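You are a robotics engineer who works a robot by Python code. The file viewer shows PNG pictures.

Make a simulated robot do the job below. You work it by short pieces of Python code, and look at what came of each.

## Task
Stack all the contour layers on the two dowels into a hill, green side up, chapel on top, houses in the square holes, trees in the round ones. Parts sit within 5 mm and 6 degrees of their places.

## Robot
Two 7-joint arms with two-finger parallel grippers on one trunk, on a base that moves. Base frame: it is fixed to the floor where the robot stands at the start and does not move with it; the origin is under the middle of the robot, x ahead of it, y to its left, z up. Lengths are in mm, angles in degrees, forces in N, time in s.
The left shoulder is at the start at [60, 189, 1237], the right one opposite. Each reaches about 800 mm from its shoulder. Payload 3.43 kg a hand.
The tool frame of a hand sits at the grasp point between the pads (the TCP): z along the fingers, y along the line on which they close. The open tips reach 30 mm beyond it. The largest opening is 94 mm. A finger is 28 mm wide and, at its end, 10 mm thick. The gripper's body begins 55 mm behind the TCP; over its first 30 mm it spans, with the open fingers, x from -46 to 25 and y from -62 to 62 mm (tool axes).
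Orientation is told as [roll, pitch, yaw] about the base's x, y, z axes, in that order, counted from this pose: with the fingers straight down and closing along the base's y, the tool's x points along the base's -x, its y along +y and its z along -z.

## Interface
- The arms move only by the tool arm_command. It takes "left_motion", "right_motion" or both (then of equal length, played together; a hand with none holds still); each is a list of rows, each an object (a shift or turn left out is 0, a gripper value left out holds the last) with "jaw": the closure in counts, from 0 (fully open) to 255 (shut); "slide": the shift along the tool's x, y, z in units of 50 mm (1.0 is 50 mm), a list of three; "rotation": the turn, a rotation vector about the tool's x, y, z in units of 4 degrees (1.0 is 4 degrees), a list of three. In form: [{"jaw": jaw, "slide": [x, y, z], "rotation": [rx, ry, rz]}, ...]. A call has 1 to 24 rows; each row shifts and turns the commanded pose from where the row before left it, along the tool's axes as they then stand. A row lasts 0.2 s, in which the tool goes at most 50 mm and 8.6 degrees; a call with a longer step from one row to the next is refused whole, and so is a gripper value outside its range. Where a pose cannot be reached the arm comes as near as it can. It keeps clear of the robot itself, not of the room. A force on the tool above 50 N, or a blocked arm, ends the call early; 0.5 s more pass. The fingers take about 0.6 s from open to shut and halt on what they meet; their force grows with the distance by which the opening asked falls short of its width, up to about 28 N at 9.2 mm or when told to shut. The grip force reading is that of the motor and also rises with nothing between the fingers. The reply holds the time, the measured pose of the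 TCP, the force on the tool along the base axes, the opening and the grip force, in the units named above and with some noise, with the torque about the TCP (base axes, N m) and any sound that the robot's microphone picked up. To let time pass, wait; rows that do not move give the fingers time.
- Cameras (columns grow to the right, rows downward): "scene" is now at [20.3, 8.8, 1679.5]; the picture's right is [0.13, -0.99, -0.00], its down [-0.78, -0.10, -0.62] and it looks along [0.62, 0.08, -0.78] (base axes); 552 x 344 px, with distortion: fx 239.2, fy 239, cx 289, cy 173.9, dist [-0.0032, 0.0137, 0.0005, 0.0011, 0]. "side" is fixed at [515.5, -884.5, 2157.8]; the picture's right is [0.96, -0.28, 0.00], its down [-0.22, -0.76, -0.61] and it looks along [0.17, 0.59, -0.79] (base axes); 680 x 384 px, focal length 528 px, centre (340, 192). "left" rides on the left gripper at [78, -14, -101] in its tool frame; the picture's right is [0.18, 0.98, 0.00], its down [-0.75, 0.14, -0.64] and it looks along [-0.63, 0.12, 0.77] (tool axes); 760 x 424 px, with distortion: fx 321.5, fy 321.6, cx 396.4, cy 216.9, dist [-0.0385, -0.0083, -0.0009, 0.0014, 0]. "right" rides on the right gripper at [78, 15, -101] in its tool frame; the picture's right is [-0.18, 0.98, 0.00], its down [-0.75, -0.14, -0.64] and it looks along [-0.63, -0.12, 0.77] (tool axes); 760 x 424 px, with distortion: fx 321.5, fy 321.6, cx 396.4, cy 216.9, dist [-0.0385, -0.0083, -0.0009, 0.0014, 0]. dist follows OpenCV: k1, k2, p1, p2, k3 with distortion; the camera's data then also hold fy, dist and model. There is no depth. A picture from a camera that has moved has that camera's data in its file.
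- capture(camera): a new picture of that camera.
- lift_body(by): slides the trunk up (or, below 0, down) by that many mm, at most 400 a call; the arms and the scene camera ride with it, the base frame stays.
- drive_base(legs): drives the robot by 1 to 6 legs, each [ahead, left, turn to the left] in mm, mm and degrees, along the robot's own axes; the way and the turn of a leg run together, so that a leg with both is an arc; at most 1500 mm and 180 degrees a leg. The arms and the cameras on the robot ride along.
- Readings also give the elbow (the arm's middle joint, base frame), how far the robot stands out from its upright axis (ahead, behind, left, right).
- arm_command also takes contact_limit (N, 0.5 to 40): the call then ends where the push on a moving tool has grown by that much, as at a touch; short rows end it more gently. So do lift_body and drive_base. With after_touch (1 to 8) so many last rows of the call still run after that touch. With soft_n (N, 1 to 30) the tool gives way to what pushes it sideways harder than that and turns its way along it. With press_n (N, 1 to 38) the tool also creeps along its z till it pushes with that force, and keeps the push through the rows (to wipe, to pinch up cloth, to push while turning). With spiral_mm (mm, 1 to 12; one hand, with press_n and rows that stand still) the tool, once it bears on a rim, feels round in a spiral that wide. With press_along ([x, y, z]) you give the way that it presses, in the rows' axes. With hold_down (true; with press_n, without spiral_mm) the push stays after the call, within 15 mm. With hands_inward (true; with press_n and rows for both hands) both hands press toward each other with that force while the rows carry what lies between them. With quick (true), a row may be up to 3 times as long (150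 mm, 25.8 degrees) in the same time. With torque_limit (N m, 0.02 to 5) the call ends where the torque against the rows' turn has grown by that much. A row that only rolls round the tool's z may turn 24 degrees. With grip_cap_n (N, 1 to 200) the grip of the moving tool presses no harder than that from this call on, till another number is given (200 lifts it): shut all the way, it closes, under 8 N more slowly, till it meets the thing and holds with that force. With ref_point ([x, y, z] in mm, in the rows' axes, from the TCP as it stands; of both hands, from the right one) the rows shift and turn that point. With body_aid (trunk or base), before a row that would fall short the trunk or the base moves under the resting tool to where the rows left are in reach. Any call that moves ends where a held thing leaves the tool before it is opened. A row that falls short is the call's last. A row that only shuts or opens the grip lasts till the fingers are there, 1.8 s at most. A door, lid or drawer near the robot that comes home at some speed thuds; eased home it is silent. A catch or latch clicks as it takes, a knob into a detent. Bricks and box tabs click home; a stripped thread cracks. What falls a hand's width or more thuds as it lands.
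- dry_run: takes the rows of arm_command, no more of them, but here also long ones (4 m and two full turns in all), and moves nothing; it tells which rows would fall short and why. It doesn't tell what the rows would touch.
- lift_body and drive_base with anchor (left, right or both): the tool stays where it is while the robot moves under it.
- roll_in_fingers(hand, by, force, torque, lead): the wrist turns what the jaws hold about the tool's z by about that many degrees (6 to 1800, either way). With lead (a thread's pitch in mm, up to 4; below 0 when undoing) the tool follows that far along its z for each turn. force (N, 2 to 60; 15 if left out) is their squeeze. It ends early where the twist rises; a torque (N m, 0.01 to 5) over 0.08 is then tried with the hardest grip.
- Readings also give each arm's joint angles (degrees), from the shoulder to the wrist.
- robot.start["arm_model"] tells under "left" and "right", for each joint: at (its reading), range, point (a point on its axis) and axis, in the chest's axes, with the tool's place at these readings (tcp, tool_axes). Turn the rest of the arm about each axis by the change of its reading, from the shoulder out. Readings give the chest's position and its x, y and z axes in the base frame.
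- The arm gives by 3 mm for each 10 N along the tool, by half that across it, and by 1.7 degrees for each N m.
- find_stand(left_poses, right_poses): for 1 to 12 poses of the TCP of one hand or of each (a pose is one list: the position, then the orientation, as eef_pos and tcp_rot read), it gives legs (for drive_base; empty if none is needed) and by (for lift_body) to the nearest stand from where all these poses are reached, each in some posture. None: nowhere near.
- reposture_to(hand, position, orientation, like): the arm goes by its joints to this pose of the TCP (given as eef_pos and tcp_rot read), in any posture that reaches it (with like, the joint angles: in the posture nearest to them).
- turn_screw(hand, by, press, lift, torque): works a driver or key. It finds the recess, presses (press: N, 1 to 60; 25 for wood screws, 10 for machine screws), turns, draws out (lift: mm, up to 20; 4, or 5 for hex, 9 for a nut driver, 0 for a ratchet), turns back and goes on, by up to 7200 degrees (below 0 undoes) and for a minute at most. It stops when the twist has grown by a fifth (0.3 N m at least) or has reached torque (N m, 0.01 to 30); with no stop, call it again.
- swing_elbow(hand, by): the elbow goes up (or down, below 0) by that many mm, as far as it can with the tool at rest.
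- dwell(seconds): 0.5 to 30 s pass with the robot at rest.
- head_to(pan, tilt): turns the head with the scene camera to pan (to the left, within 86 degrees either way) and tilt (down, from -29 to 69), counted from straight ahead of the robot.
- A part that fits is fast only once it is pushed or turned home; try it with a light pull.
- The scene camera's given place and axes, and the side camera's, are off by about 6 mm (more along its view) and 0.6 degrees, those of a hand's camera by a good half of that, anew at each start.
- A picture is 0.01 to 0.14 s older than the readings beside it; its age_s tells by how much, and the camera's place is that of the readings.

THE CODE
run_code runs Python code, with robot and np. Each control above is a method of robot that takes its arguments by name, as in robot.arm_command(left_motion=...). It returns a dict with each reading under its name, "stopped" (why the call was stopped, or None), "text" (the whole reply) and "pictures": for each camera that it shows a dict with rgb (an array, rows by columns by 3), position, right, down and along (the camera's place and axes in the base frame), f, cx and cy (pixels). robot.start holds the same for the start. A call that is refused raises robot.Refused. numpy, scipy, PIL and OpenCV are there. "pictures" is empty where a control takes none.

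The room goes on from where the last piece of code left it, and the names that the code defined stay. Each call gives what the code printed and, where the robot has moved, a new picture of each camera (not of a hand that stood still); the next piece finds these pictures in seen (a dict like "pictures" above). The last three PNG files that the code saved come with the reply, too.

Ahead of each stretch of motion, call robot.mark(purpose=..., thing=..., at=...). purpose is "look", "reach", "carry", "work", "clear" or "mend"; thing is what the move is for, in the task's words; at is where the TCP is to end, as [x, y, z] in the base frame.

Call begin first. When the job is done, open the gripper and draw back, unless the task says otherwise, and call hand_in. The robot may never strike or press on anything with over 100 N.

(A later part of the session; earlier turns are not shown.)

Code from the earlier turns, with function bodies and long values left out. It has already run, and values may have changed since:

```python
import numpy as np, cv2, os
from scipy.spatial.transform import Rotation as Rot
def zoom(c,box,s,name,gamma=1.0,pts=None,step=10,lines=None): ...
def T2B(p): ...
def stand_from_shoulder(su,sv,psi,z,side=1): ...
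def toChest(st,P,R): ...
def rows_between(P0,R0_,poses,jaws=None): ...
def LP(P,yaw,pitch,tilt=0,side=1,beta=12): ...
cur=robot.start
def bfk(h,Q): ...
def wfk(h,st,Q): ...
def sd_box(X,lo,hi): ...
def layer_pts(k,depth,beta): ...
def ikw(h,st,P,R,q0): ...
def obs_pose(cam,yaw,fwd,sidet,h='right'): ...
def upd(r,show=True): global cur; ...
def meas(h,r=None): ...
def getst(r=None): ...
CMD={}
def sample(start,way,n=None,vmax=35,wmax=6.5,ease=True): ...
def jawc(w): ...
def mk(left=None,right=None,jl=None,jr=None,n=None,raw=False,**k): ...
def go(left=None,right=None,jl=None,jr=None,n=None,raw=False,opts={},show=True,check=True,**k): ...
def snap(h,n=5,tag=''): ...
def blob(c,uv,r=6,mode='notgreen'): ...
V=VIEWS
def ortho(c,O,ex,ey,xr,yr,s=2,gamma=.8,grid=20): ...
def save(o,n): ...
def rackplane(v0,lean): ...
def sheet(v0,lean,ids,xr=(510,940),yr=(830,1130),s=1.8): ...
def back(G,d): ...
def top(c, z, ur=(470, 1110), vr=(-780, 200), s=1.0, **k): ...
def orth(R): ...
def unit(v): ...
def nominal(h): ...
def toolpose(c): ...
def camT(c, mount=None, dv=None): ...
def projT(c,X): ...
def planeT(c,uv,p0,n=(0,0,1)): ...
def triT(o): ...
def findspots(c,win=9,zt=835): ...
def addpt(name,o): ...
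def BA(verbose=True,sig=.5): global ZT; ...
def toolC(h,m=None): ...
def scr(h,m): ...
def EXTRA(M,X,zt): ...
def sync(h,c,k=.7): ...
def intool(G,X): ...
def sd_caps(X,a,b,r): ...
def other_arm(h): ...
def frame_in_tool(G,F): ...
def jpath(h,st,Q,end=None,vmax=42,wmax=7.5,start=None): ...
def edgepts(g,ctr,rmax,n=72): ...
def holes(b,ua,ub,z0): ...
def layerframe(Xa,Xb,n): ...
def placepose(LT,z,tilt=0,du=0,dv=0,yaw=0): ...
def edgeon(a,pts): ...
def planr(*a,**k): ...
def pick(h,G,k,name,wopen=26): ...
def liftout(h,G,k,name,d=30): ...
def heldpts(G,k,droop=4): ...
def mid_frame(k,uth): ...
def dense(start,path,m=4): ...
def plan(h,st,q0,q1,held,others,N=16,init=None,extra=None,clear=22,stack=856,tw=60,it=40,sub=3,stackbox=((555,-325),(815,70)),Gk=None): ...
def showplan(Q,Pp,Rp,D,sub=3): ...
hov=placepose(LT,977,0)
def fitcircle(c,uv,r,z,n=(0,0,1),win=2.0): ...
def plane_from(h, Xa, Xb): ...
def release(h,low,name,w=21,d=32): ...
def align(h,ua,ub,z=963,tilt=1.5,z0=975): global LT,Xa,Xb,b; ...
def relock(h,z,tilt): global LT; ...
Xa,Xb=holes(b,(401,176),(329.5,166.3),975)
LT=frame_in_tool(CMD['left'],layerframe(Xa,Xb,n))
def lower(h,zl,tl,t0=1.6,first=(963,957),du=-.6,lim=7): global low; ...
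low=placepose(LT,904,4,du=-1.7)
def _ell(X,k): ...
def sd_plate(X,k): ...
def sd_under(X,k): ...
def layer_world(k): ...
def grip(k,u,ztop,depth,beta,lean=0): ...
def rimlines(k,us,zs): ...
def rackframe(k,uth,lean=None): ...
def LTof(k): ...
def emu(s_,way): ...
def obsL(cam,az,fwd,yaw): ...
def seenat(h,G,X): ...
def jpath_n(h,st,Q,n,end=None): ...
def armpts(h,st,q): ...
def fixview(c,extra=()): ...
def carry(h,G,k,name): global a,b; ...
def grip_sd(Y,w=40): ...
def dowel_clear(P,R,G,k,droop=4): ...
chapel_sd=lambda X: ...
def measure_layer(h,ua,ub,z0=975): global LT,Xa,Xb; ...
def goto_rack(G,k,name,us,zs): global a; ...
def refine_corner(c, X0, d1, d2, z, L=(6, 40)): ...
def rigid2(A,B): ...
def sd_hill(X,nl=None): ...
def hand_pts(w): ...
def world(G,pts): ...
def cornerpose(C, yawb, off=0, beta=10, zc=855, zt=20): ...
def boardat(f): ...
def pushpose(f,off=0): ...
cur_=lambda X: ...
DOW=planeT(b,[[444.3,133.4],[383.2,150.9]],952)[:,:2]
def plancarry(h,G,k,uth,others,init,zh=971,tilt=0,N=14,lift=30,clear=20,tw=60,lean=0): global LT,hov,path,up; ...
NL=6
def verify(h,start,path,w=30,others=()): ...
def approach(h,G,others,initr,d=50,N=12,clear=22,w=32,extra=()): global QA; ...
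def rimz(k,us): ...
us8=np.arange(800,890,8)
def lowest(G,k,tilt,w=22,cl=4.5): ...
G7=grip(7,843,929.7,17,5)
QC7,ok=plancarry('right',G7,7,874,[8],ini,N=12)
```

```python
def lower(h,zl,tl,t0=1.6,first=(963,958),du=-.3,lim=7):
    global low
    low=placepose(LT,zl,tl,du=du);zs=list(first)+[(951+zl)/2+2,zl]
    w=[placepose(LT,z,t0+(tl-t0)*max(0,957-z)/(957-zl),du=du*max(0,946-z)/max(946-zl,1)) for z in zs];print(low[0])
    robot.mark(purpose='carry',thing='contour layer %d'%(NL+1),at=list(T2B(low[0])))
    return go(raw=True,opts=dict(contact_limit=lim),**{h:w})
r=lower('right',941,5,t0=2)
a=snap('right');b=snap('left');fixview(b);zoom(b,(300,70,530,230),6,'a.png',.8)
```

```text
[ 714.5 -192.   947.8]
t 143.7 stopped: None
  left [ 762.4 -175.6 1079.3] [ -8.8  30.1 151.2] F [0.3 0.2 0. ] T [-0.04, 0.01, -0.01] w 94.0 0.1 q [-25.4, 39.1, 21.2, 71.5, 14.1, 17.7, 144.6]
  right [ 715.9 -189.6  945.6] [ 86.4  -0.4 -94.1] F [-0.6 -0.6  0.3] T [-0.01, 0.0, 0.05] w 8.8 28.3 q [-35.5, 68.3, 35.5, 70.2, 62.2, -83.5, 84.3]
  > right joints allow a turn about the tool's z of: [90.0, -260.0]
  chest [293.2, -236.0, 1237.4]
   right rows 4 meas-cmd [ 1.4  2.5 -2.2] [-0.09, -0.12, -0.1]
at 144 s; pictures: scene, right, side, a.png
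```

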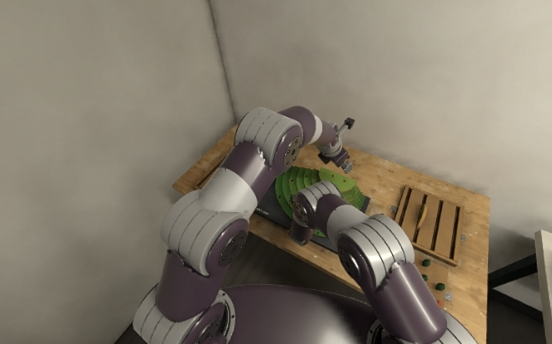

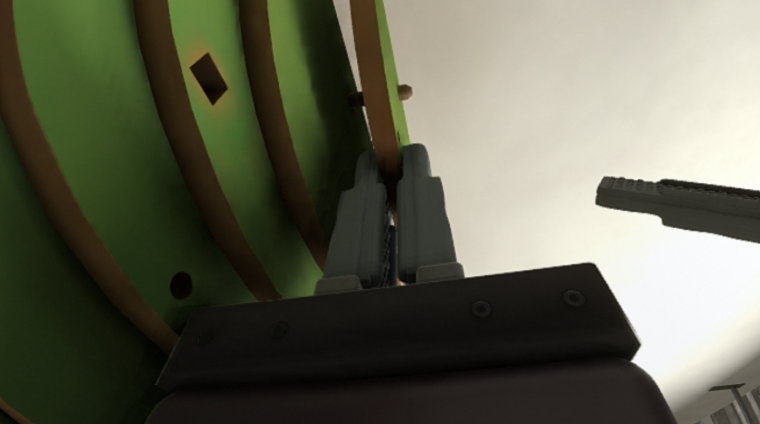

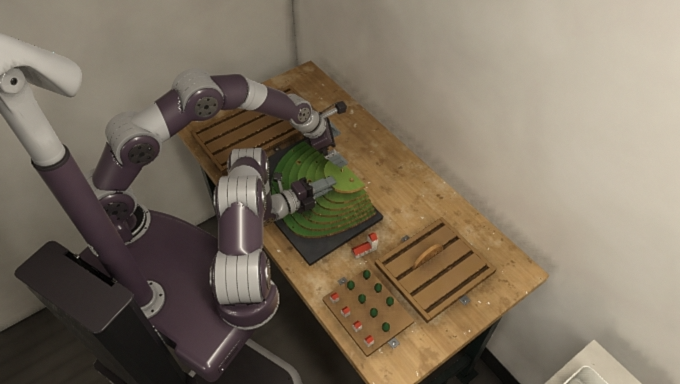

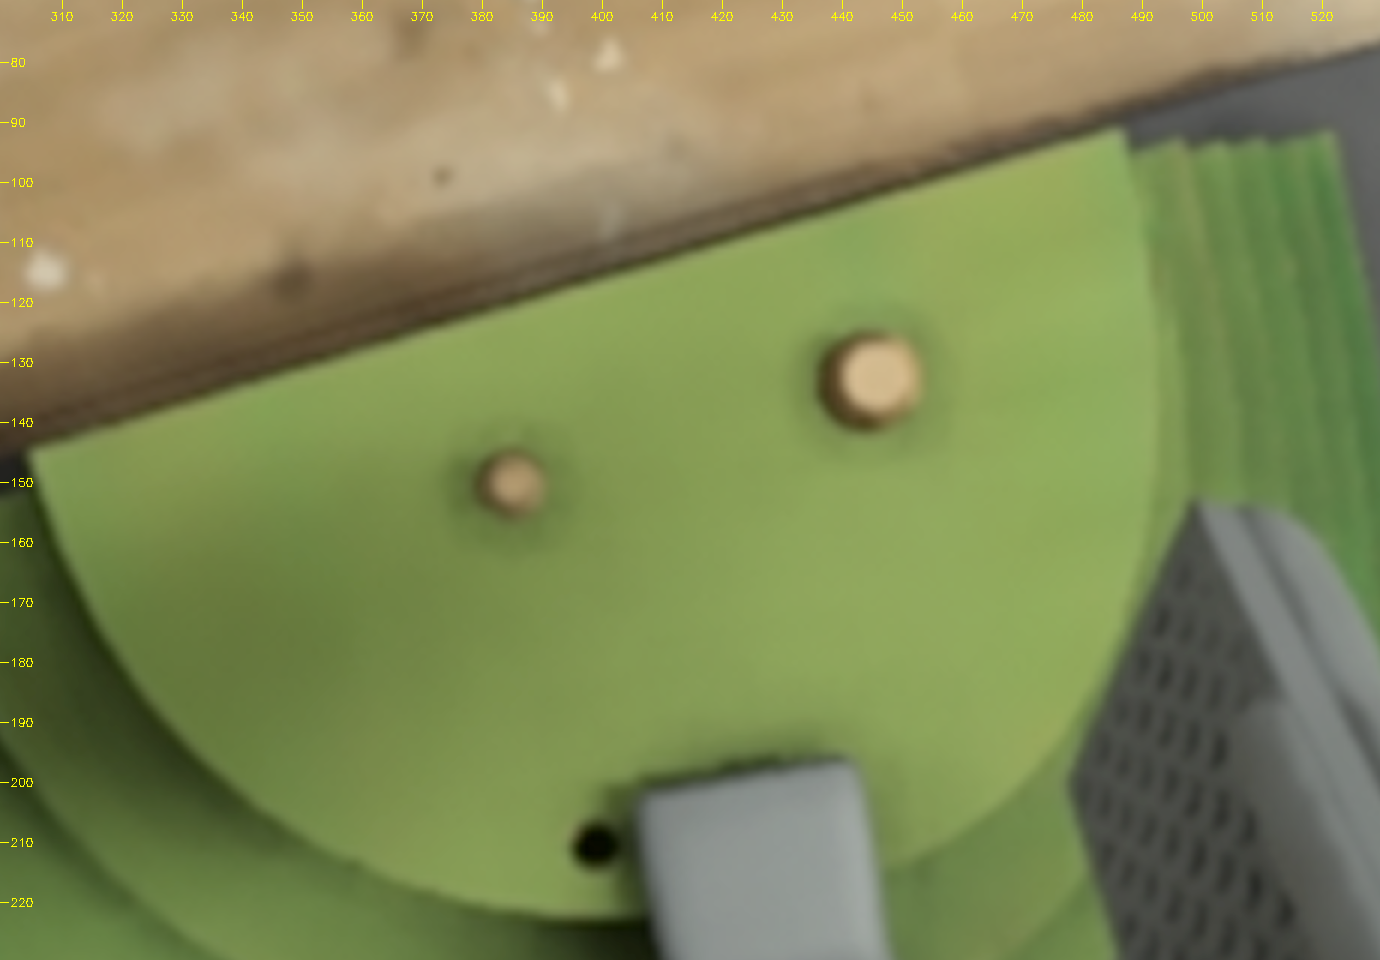

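```python
print([sd_hill(world(back(low,d),hand_pts(19))).min().round(1) for d in (0,10,20,28)])
r=release('right',low,'contour layer 7',w=19,d=28)
a=snap('right');b=snap('left');fixview(b);zoom(b,(300,70,530,230),6,'a.png',.8)
```

```text
[np.float64(5.6), np.float64(6.2), np.float64(9.7), np.float64(12.1)]
t 145.2 stopped: None
  left [ 762.4 -175.6 1079.3] [ -8.8  30.1 151.2] F [ 1.   0.2 -0.2] T [0.02, -0.02, 0.01] w 94.0 0.1 q [-25.4, 39.2, 21.2, 71.5, 14.1, 17.7, 144.6]
  right [ 687.7 -188.6  949.1] [ 86.3  -0.4 -94.1] F [-0.1  0.4 -0.9] T [0.02, -0.02, -0.02] w 18.6 0.1 q [-39.6, 66.2, 37.3, 72.7, 66.0, -84.7, 86.1]
  > right joints allow a turn about the tool's z of: [90.0, -260.0]
  chest [293.1, -236.1, 1237.5]
   right rows 4 meas-cmd [ 1.1  1.5 -0.5] [-0.08, -0.02, -0.1]
at 145 s; pictures: scene, right, side, a.png
```

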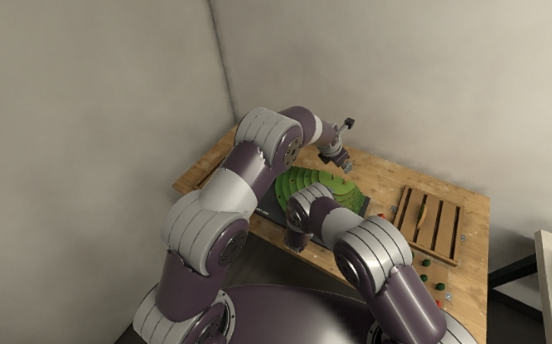

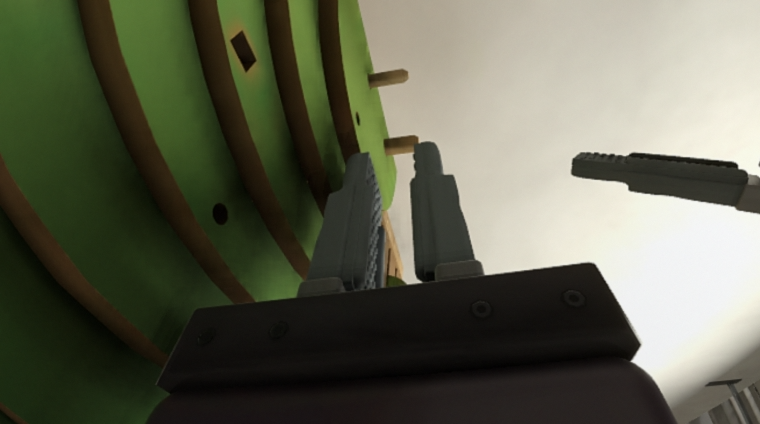

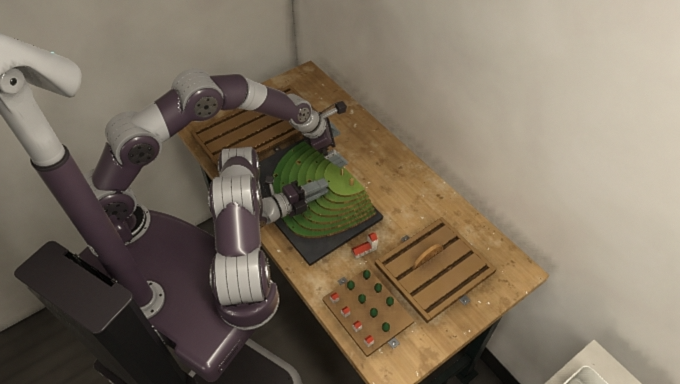

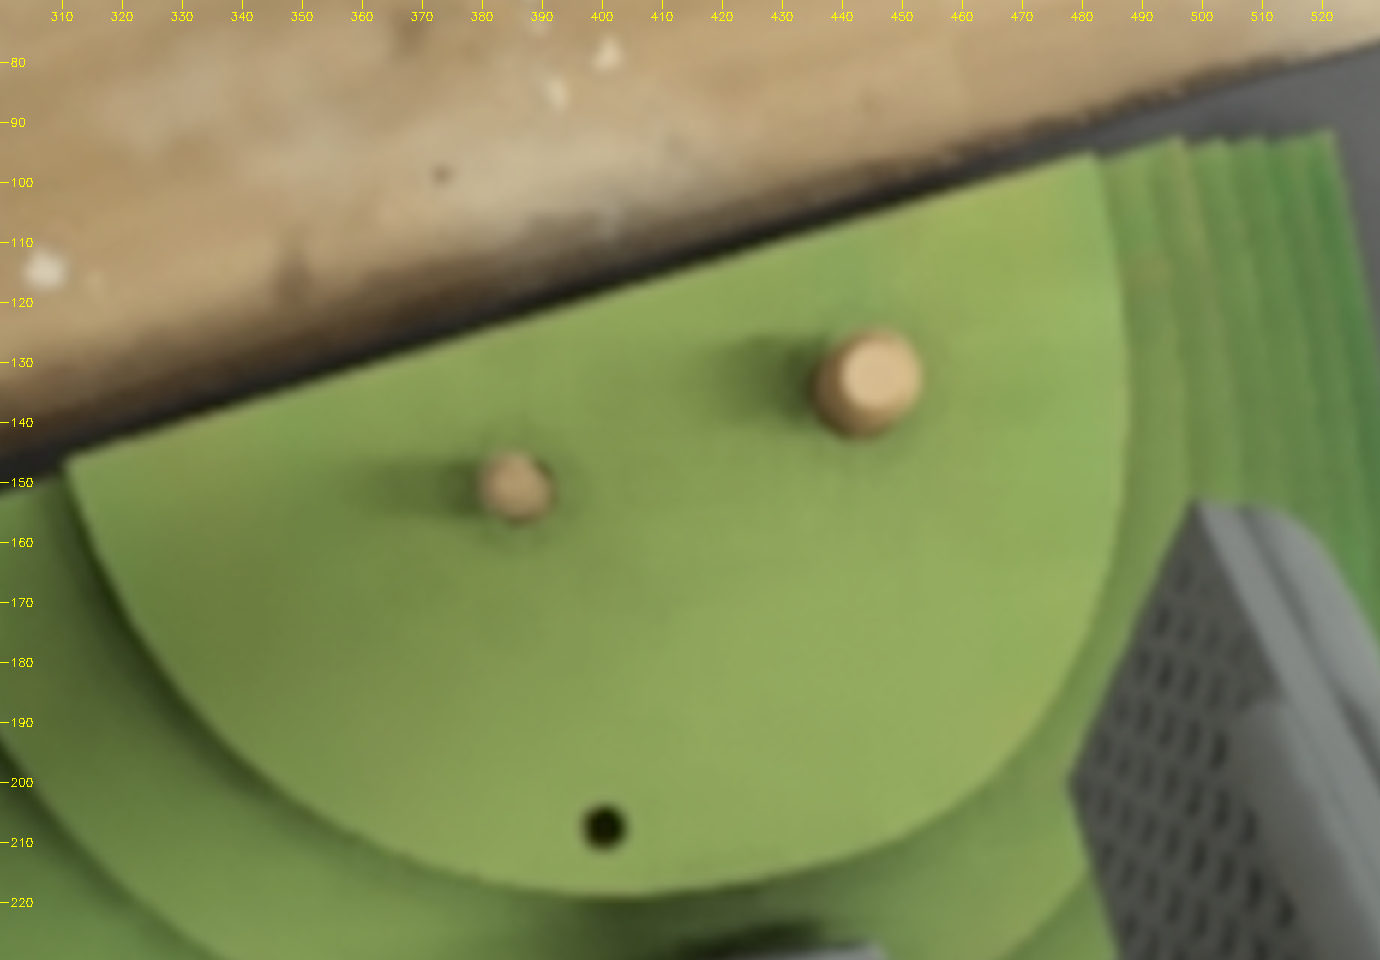

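```python
NL=7
zoom(a,(220,0,460,240),4,'a.png',.6,step=20)
G8=grip(8,841,902.5,11,2);print(G8[0])
q8,e=ikw('right',getst(),*back(G8,50),QC7[0]);print(q8.round(0),e)
ini=QC7[::-1]+(q8-QC7[0])*np.linspace(0,1,len(QC7))[:,None]
path,ok=approach('right',G8,[8],ini,w=30);print(ok)
```

```text
[ 840.3 -522.   921.5]
[27. 62.  4. 69.  0. 43. -6.] 0.06700848393728348
0.02320749081453359 0.06700848393728348
[-39.  66.  38.  73.  66. -85.  87.] [ 687. -190.  950.] [100.  -7.  -7.] [  7.   0. 100.] 4 9
[-29.  49.  41.  93.  50. -77.  76.] [ 701. -241.  979.] [ 96.   1. -26.] [25. 30. 92.] 23 7
[-14.  40.  39. 103.  30. -63.  62.] [ 730. -291.  983.] [ 87.   8. -49.] [38. 53. 75.] 34 7
[  2.  37.  33. 105.  13. -41.  47.] [ 761. -343.  977.] [ 71.  11. -69.] [41. 74. 54.] 41 8
[ 13.  40.  24.  99.   1. -15.  32.] [ 791. -401.  971.] [ 51.   7. -85.] [34. 90. 28.] 51 8
[20. 49. 14. 87. -0. 14. 14.] [ 818. -461.  969.] [ 28.   1. -96.] [21. 98.  7.] 41 0
[27. 62.  4. 69.  0. 43. -6.] [ 838. -522.  971.] [   4.   -0. -100.] [  0. 100.  -0.] 38 0
cost 569
10 s
{'hill': 6.6, 'chapel': 30.4, 'arm': 31.1, 'table': 40.3, 'L8': 38.0} hill along [7.0, 13.0, 19.0, 25.0, 32.0, 42.0, 55.0, 62.0, 75.0, 89.0, 101.0, 116.0, 138.0, 163.0, 181.0]
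18 every row is in reach [[688.0, -200.0, 958.0], [692.0, -218.0, 970.0], [698.0, -235.0, 978.0], [707.0, -252.0, 982.0]]
True
at 145 s; pictures: scene, side, a.png
```

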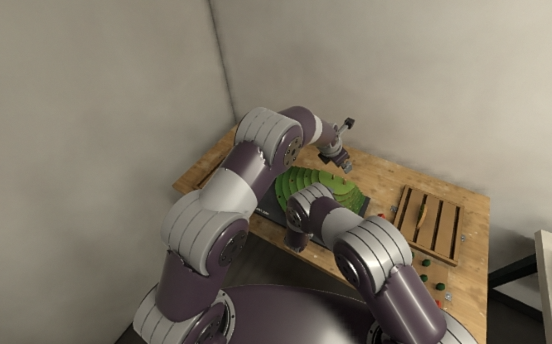

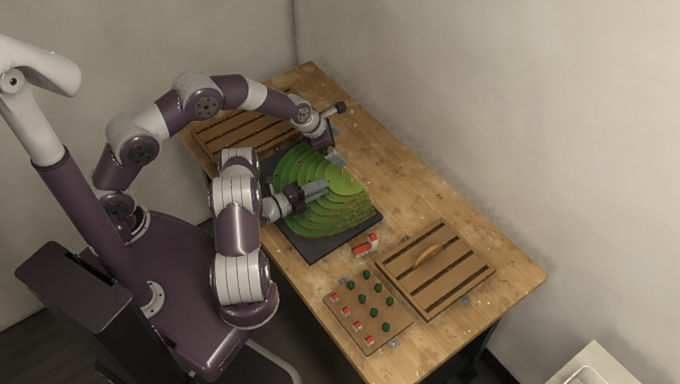

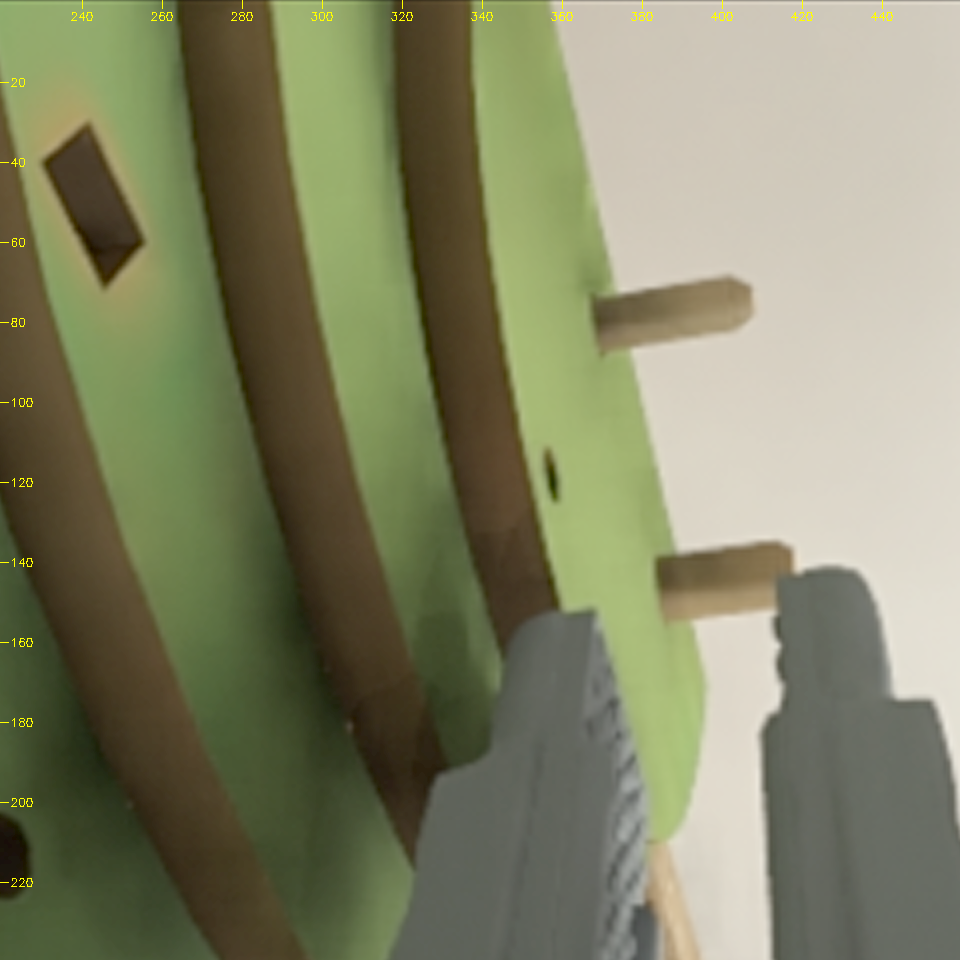

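```python
goto_rack(G8,8,'contour layer 8',us8,rimz(8,us8));print(CMD['right'][0])
```

```text
t 149.9 stopped: None
  left [ 762.9 -178.1 1078.3] [ -8.8  30.  151.1] F [ 0.9 -0.2 -0.5] T [-0.01, -0.02, 0.02] w 94.0 0.1 q [-25.4, 39.0, 21.3, 71.6, 14.2, 17.6, 144.5]
  right [ 837.7 -520.3  970.1] [ 0.3 -2.1 -0.1] F [-0.5  0.5  0.3] T [0.01, 0.02, -0.04] w 35.8 0.0 q [26.9, 61.3, 5.0, 69.6, 0.6, 41.8, -5.2]
  > right joints allow a turn about the tool's z of: [170.0, -160.0]
  chest [294.2, -237.1, 1238.3]
   right rows 18 meas-cmd [-0.9  1.7 -1.4] [0.3, -0.1, -0.09]
84 5
[ 838.5 -520.9  970.4]
at 150 s; pictures: scene, right, side, a.png
```

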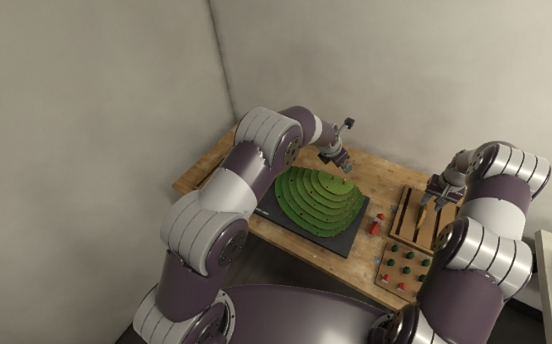

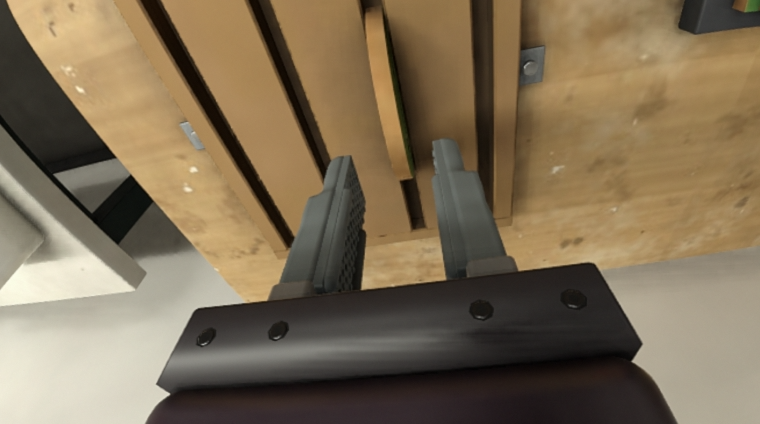

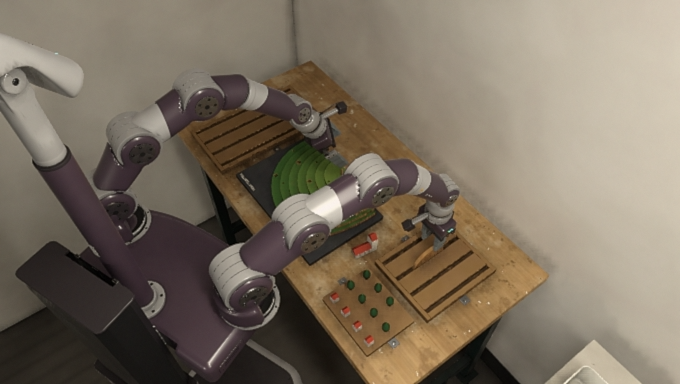

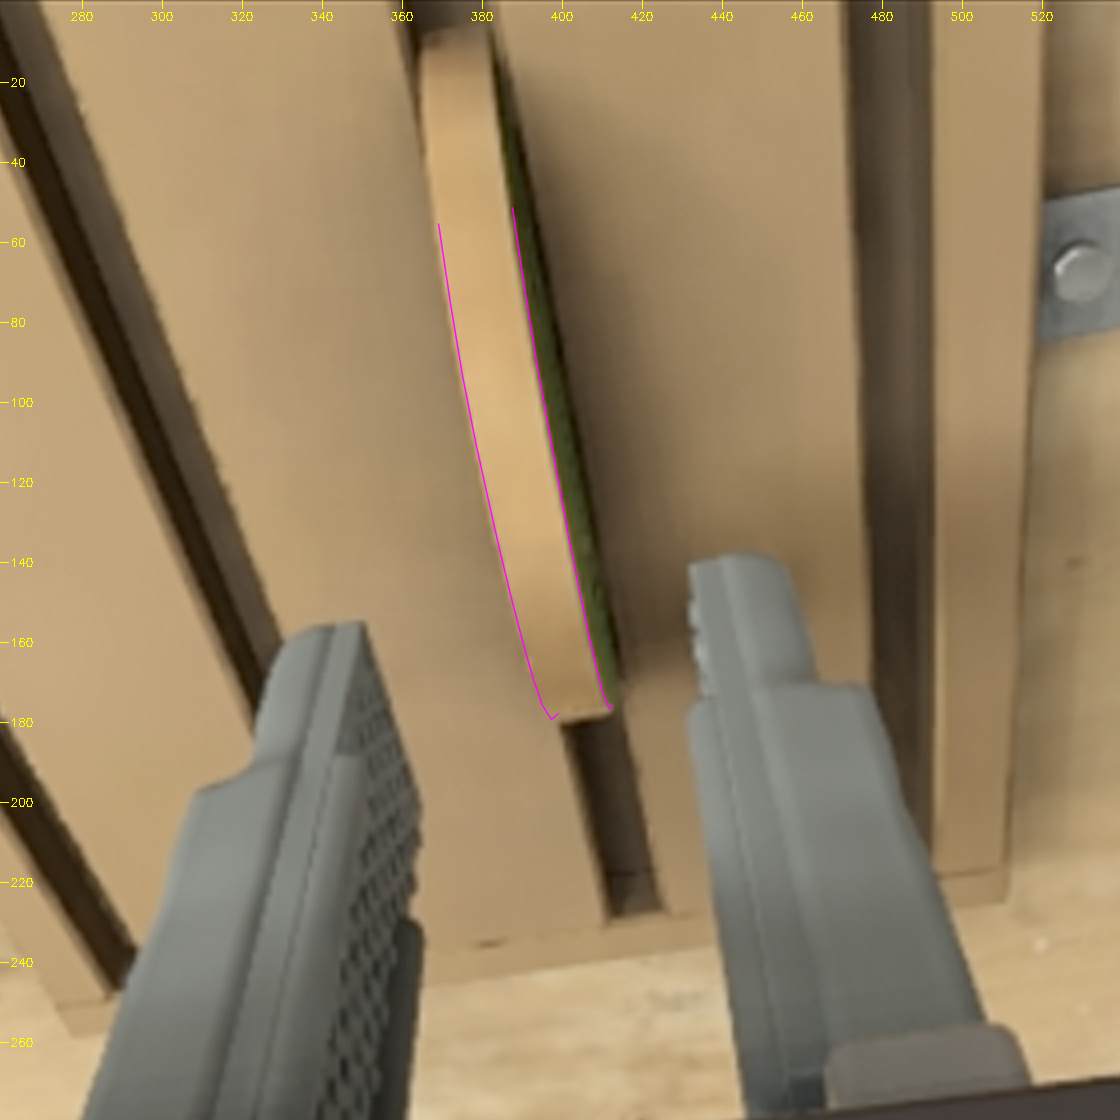

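```python
G8=grip(8,841,902.5,12,2)
ini=QC7+(q8-QC7[0])*np.linspace(1,0,len(QC7))[:,None]
QC8,ok=plancarry('right',G8,8,865,[],ini,N=12,zh=972,tw=10);print(ok,hov[0])
```

```text
0.0023975999935562735 0.005976254681344339
[27. 65.  5. 67.  0. 41. -5.] [ 840. -522.  951.] [   3.    0. -100.] [ -0. 100.  -0.] 18 0
[22. 48. 13. 84.  0. 22. 18.] [ 819. -476.  983.] [ 21.   0. -98.] [30. 95.  7.] 30 0
[16. 36. 22. 97. -0.  0. 40.] [ 795. -429. 1008.] [ 42.   4. -91.] [51. 82. 27.] 20 7
[  9.  29.  31. 106.   4. -26.  58.] [ 773. -381. 1018.] [ 63.  11. -76.] [56. 62. 56.] 34 7
[ -2.  30.  41. 105.  16. -54.  71.] [ 757. -329. 1014.] [ 83.  13. -55.] [47. 38. 80.] 31 8
[-18.  43.  46.  93.  35. -75.  81.] [ 743. -269.  996.] [ 96.   8. -27.] [25. 19. 95.] 20 6
[-31.  63.  42.  67.  55. -86.  84.] [ 737. -197.  972.] [100.  -2.   0.] [  0.  -0. 100.] 19 8
cost 583
18 s
19 dowel 12.6 hand-hill 16.5 every row is in reach
True [ 737.2 -196.8  972. ]
at 150 s; pictures: scene, side
```

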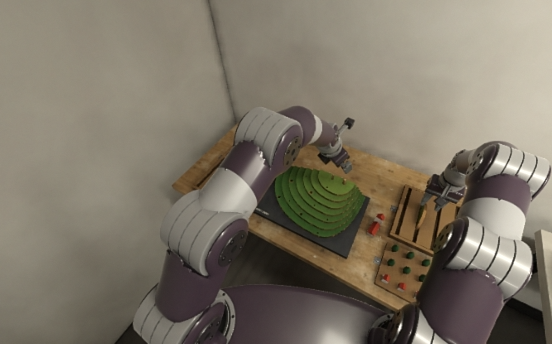

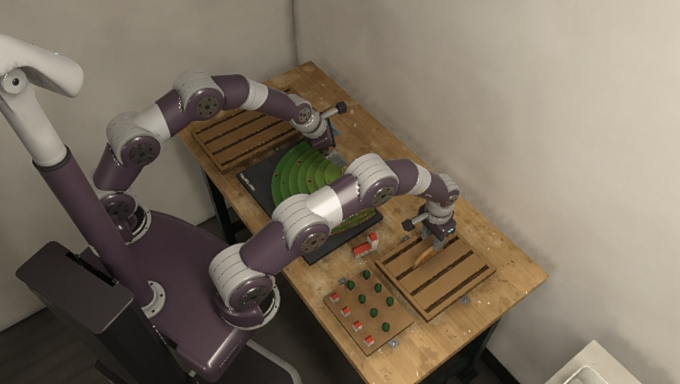

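```python
r=pick('right',G8,8,'contour layer 8')
if 8<cur['right_grip_width']<10.5 and np.linalg.norm(cur['right_force'])<4: carry('right',G8,8,'contour layer 8')
```

```text
t 151.9 stopped: None
  left [ 762.9 -178.2 1078.3] [ -8.8  30.  151.1] F [ 0.2 -0.2 -0.6] T [-0.0, 0.02, 0.01] w 94.0 0.0 q [-25.4, 38.9, 21.3, 71.6, 14.2, 17.6, 144.5]
  right [ 841.1 -522.4  921.3] [-0.1 -2.  -0.1] F [ 0.1 -0.4 -0.6] T [0.0, 0.0, -0.01] w 8.7 27.9 q [26.9, 68.2, 5.8, 64.7, 0.1, 39.2, -4.9]
  > right joints allow a turn about the tool's z of: [170.0, -160.0]
  chest [294.3, -237.2, 1238.4]
   right rows 6 meas-cmd [ 0.7 -0.4  0.8] [-0.1, 0.0, -0.1]
t 153.2 stopped: None
  left [ 762.8 -178.2 1078.3] [ -8.8  30.  151.1] F [-0.7  0.6  0.1] T [-0.02, 0.02, -0.02] w 94.0 0.0 q [-25.4, 39.0, 21.3, 71.6, 14.2, 17.6, 144.5]
  right [ 841.2 -522.8  951.6] [-0.1 -2.  -0.1] F [-0.1  0.4 -0.2] T [-0.02, -0.0, -0.02] w 8.7 28.2 q [27.0, 64.2, 5.5, 67.0, 0.1, 41.2, -4.9]
  > right joints allow a turn about the tool's z of: [170.0, -160.0]
  chest [294.2, -237.2, 1238.3]
   right rows 4 meas-cmd [ 0.8 -0.8  1.1] [-0.1, 0.0, -0.1]
t 158.3 stopped: None
  left [ 763.  -175.2 1079.3] [ -8.8  30.  151.1] F [ 0.8  0.8 -0.5] T [0.03, 0.01, 0.02] w 94.0 0.1 q [-25.4, 40.5, 17.1, 74.4, 14.2, 17.5, 144.5]
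  right [ 739.4 -197.3  971.4] [ 89.8  -0.3 -91.3] F [ 0.8  1.2 -0.5] T [0.02, 0.02, 0.0] w 8.7 28.4 q [-31.1, 57.4, 53.0, 58.8, 54.9, -83.7, 81.0]
  > right joints allow a turn about the tool's z of: [100.0, -260.0]
  chest [293.9, -236.6, 1234.4]
   right rows 19 meas-cmd [ 2.2 -0.6 -0.6] [-0.3, 0.21, -0.07]
85 86 9
at 158 s; pictures: scene, right, side, a.png
```

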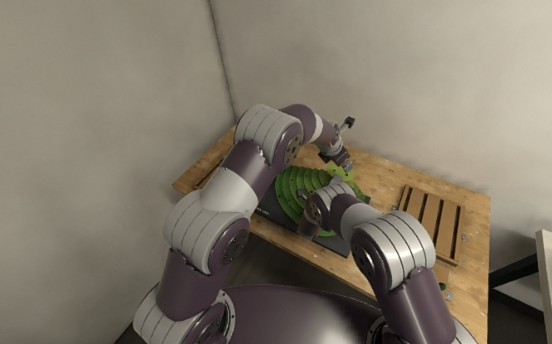

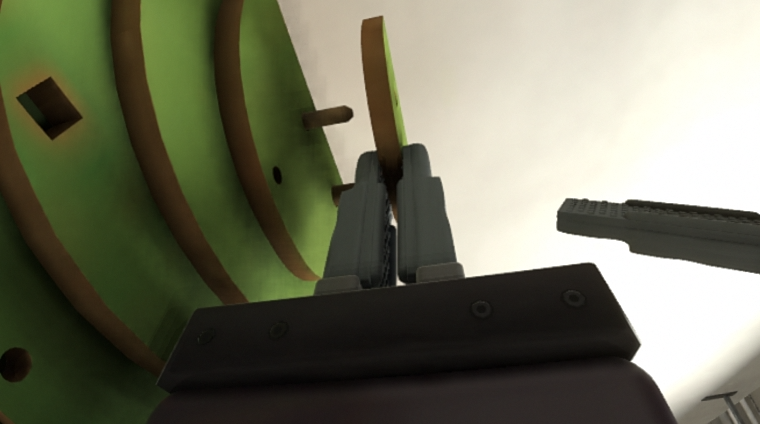

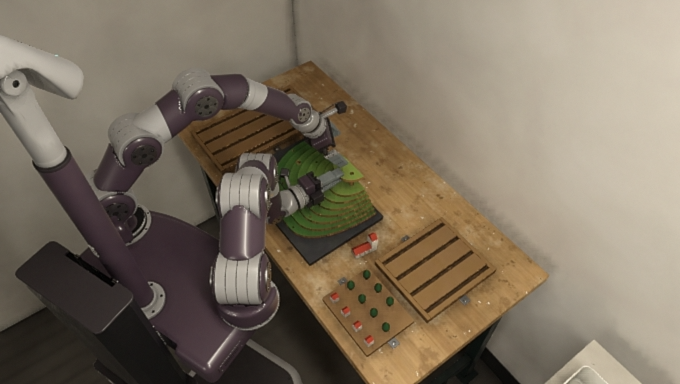

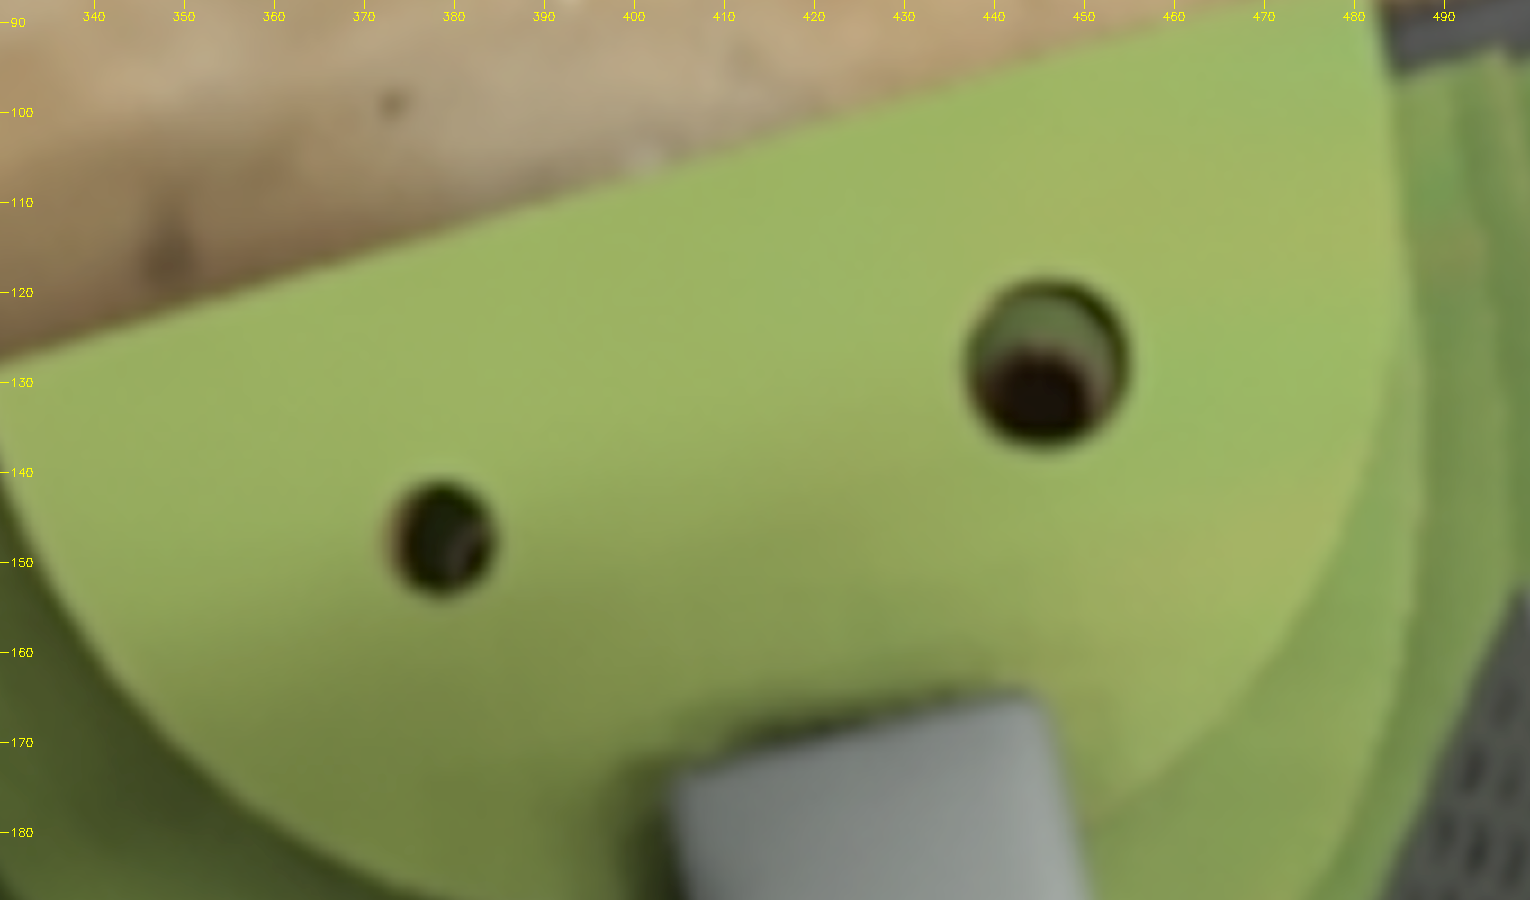

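```python
measure_layer('right',(446,128),(378.7,147.6));print(DOW)
for z,t in((971,0),(957,2),(948,6),(947,6),(946,6),(946,7),(945,7)):
    p=placepose(LT,z,t,du=-.3);print(z,t,p[0].round(1),(p[0]-CMD['right'][0]).round(1),np.round(Rot.from_matrix(p[1]@CMD['right'][1].T).as_rotvec(degrees=True),2),'hand-hill',sd_hill(world(p,hand_pts(9))).min().round(1),sd_hill(world(p,hand_pts(15))).min().round(1),sd_hill(world(p,hand_pts(9)[:15])).min().round(1))
```

```text
holes [791.88, -218.53, 974.73] [791.28, -170.28, 974.73] dia 12.68 8.5 fit 0.08 0.07
z by tool 976.2
n [ 4.9  0.  99.9]
[[ 790.4 -220.6]
 [ 789.9 -172.4]]
971 0 [ 735.7 -199.   970.6] [-1.5 -2.2 -1.4] [ 0.  -2.8  0.1] hand-hill 12.5 12.5 12.5
957 2 [ 735.7 -199.   958.5] [ -1.5  -2.2 -13.5] [-0.  -0.8  0.1] hand-hill 2.3 2.3 2.3
948 6 [ 735.9 -198.9  953.3] [ -1.2  -2.2 -18.7] [-0.1  3.2  0.1] hand-hill 0.9 0.9 0.9
947 6 [ 735.9 -198.9  952.3] [ -1.2  -2.2 -19.7] [-0.1  3.2  0.1] hand-hill -0.1 -0.1 -0.1
946 6 [ 735.9 -198.9  951.3] [ -1.2  -2.2 -20.7] [-0.1  3.2  0.1] hand-hill -0.2 -0.2 -0.2
946 7 [ 736.  -198.9  952.2] [ -1.1  -2.2 -19.8] [-0.1  4.2  0.1] hand-hill 0.9 0.9 0.9
945 7 [ 736.  -198.9  951.2] [ -1.1  -2.2 -20.8] [-0.1  4.2  0.1] hand-hill 0.5 0.5 0.5
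at 158 s; pictures: none, as the robot has not moved
```

```python
LT=frame_in_tool(CMD['right'],layerframe(Xa,Xb,np.array([.008,0,1.])))
p=placepose(LT,947.5,6.2,du=-.2);print(p[0],sd_hill(world(p,hand_pts(9))).min(),sd_hill(world(p,hand_pts(16))).min())
low=p;w=[placepose(LT,965,2.5),placepose(LT,959.5,4.5),placepose(LT,953,5.6),low]
robot.mark(purpose='carry',thing='contour layer 8',at=list(T2B(low[0])))
r=go(raw=True,opts=dict(contact_limit=6),right=w)
a=snap('right');b=snap('left');fixview(b);zoom(b,(300,70,530,230),6,'a.png',.8)
```

```text
[ 736.1 -198.9  955.2] 5.5683665128052295 4.466092716346793
t 159.6 stopped: None
  left [ 762.7 -175.3 1079.4] [ -8.8  30.  151.1] F [-0.2 -0.2  0. ] T [-0.0, 0.02, 0.0] w 94.0 0.1 q [-25.4, 40.5, 17.1, 74.4, 14.2, 17.5, 144.5]
  right [ 738.5 -198.9  954. ] [ 84.3  -0.6 -91.2] F [-0.1 -0.1  0.9] T [-0.04, -0.04, 0.04] w 8.7 28.1 q [-30.9, 56.8, 52.8, 59.9, 55.5, -78.4, 80.8]
  > right joints allow a turn about the tool's z of: [100.0, -260.0]
  chest [293.7, -236.8, 1234.4]
   right rows 4 meas-cmd [ 2.4  0.  -1.2] [-0.4, -0.03, -0.04]
at 160 s; pictures: scene, right, side, a.png
```

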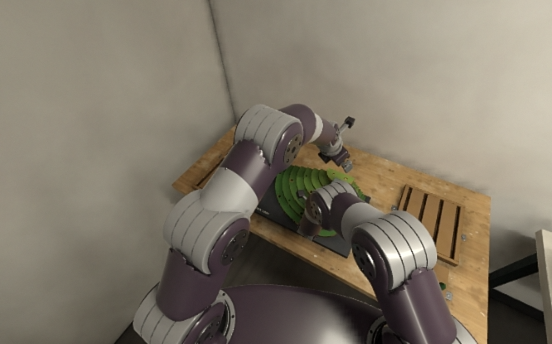

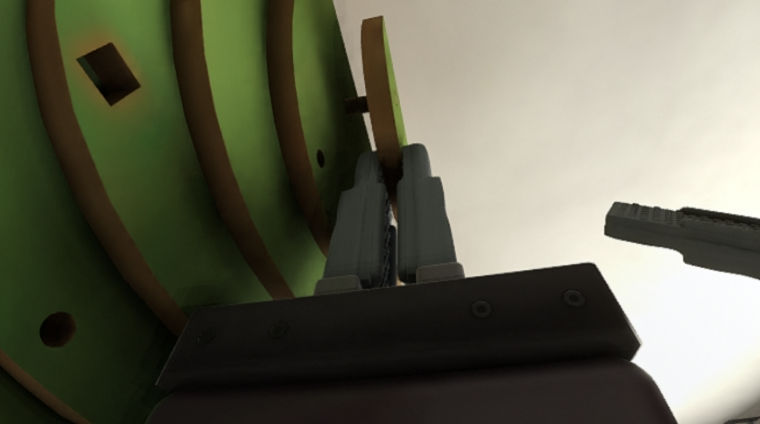

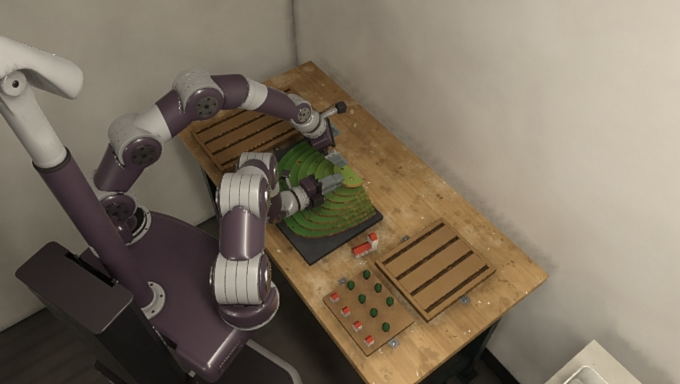

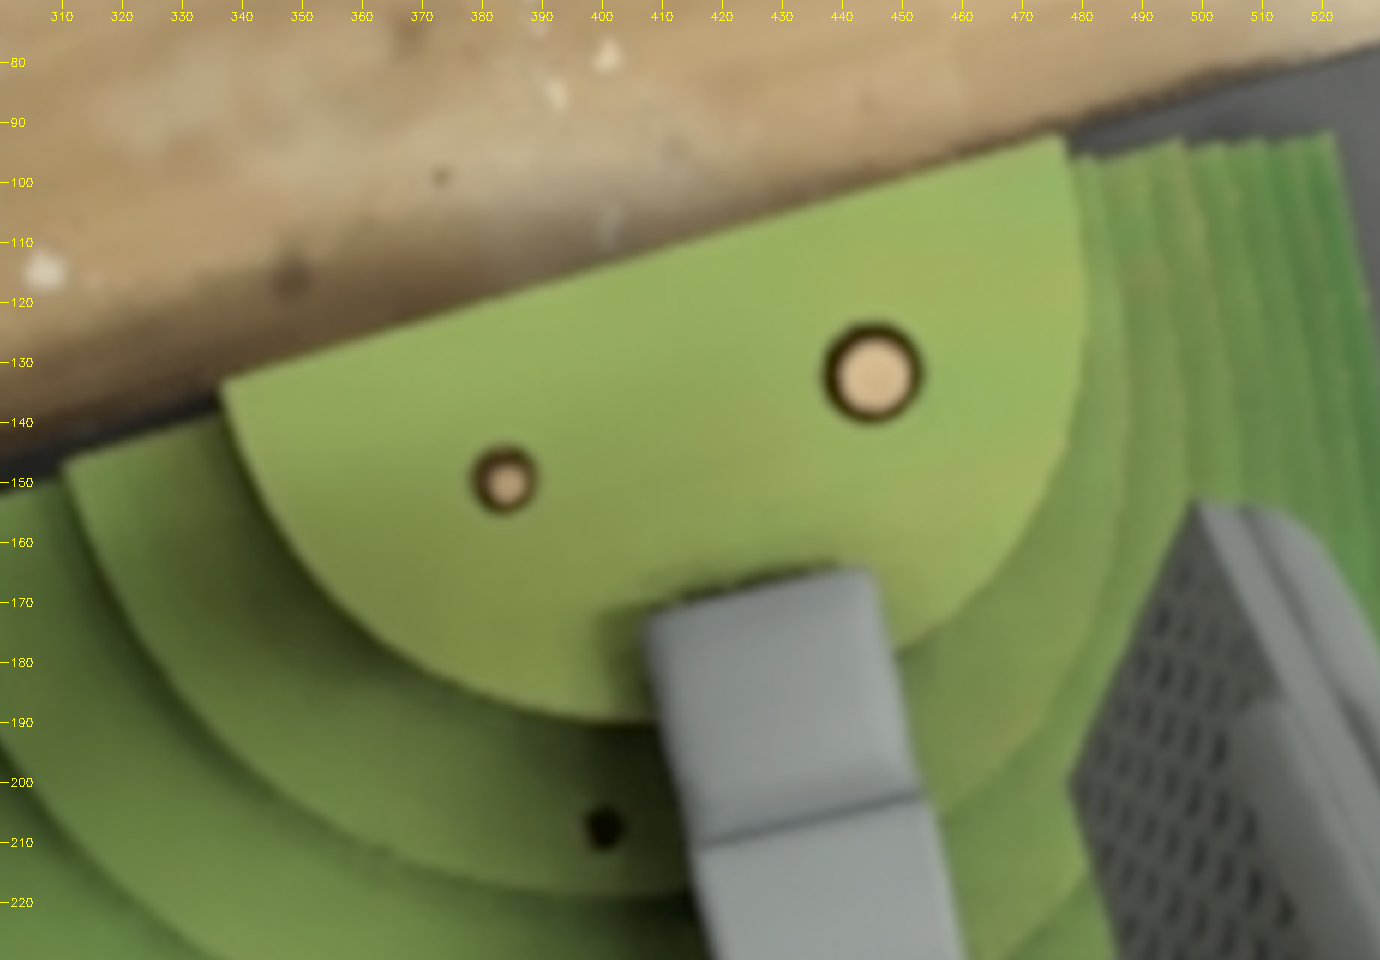

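```python
print([sd_hill(world(back(low,d),hand_pts(16))).min().round(1) for d in (0,10,20,24)])
r=release('right',low,'contour layer 8',w=16,d=24)
a=snap('right');b=snap('left');fixview(b);zoom(b,(300,70,530,230),6,'a.png',.8)
```

```text
[np.float64(4.5), np.float64(5.7), np.float64(10.2), np.float64(10.6)]
t 161.1 stopped: None
  left [ 762.8 -175.2 1079.4] [ -8.8  30.  151.1] F [ 0.9 -0.8  0. ] T [-0.01, -0.01, -0.01] w 94.0 0.1 q [-25.4, 40.5, 17.1, 74.3, 14.2, 17.5, 144.5]
  right [ 714.4 -199.1  956.3] [ 84.2  -0.6 -91.2] F [ 0.5 -0.9 -0.4] T [-0.02, 0.01, 0.0] w 15.8 0.0 q [-34.0, 54.5, 54.9, 62.5, 58.2, -80.0, 82.5]
  > right joints allow a turn about the tool's z of: [100.0, -260.0]
  chest [293.6, -236.9, 1234.4]
   right rows 4 meas-cmd [ 2.1 -0.7 -1.3] [-0.4, 0.07, -0.04]
at 161 s; pictures: scene, right, side, a.png
```

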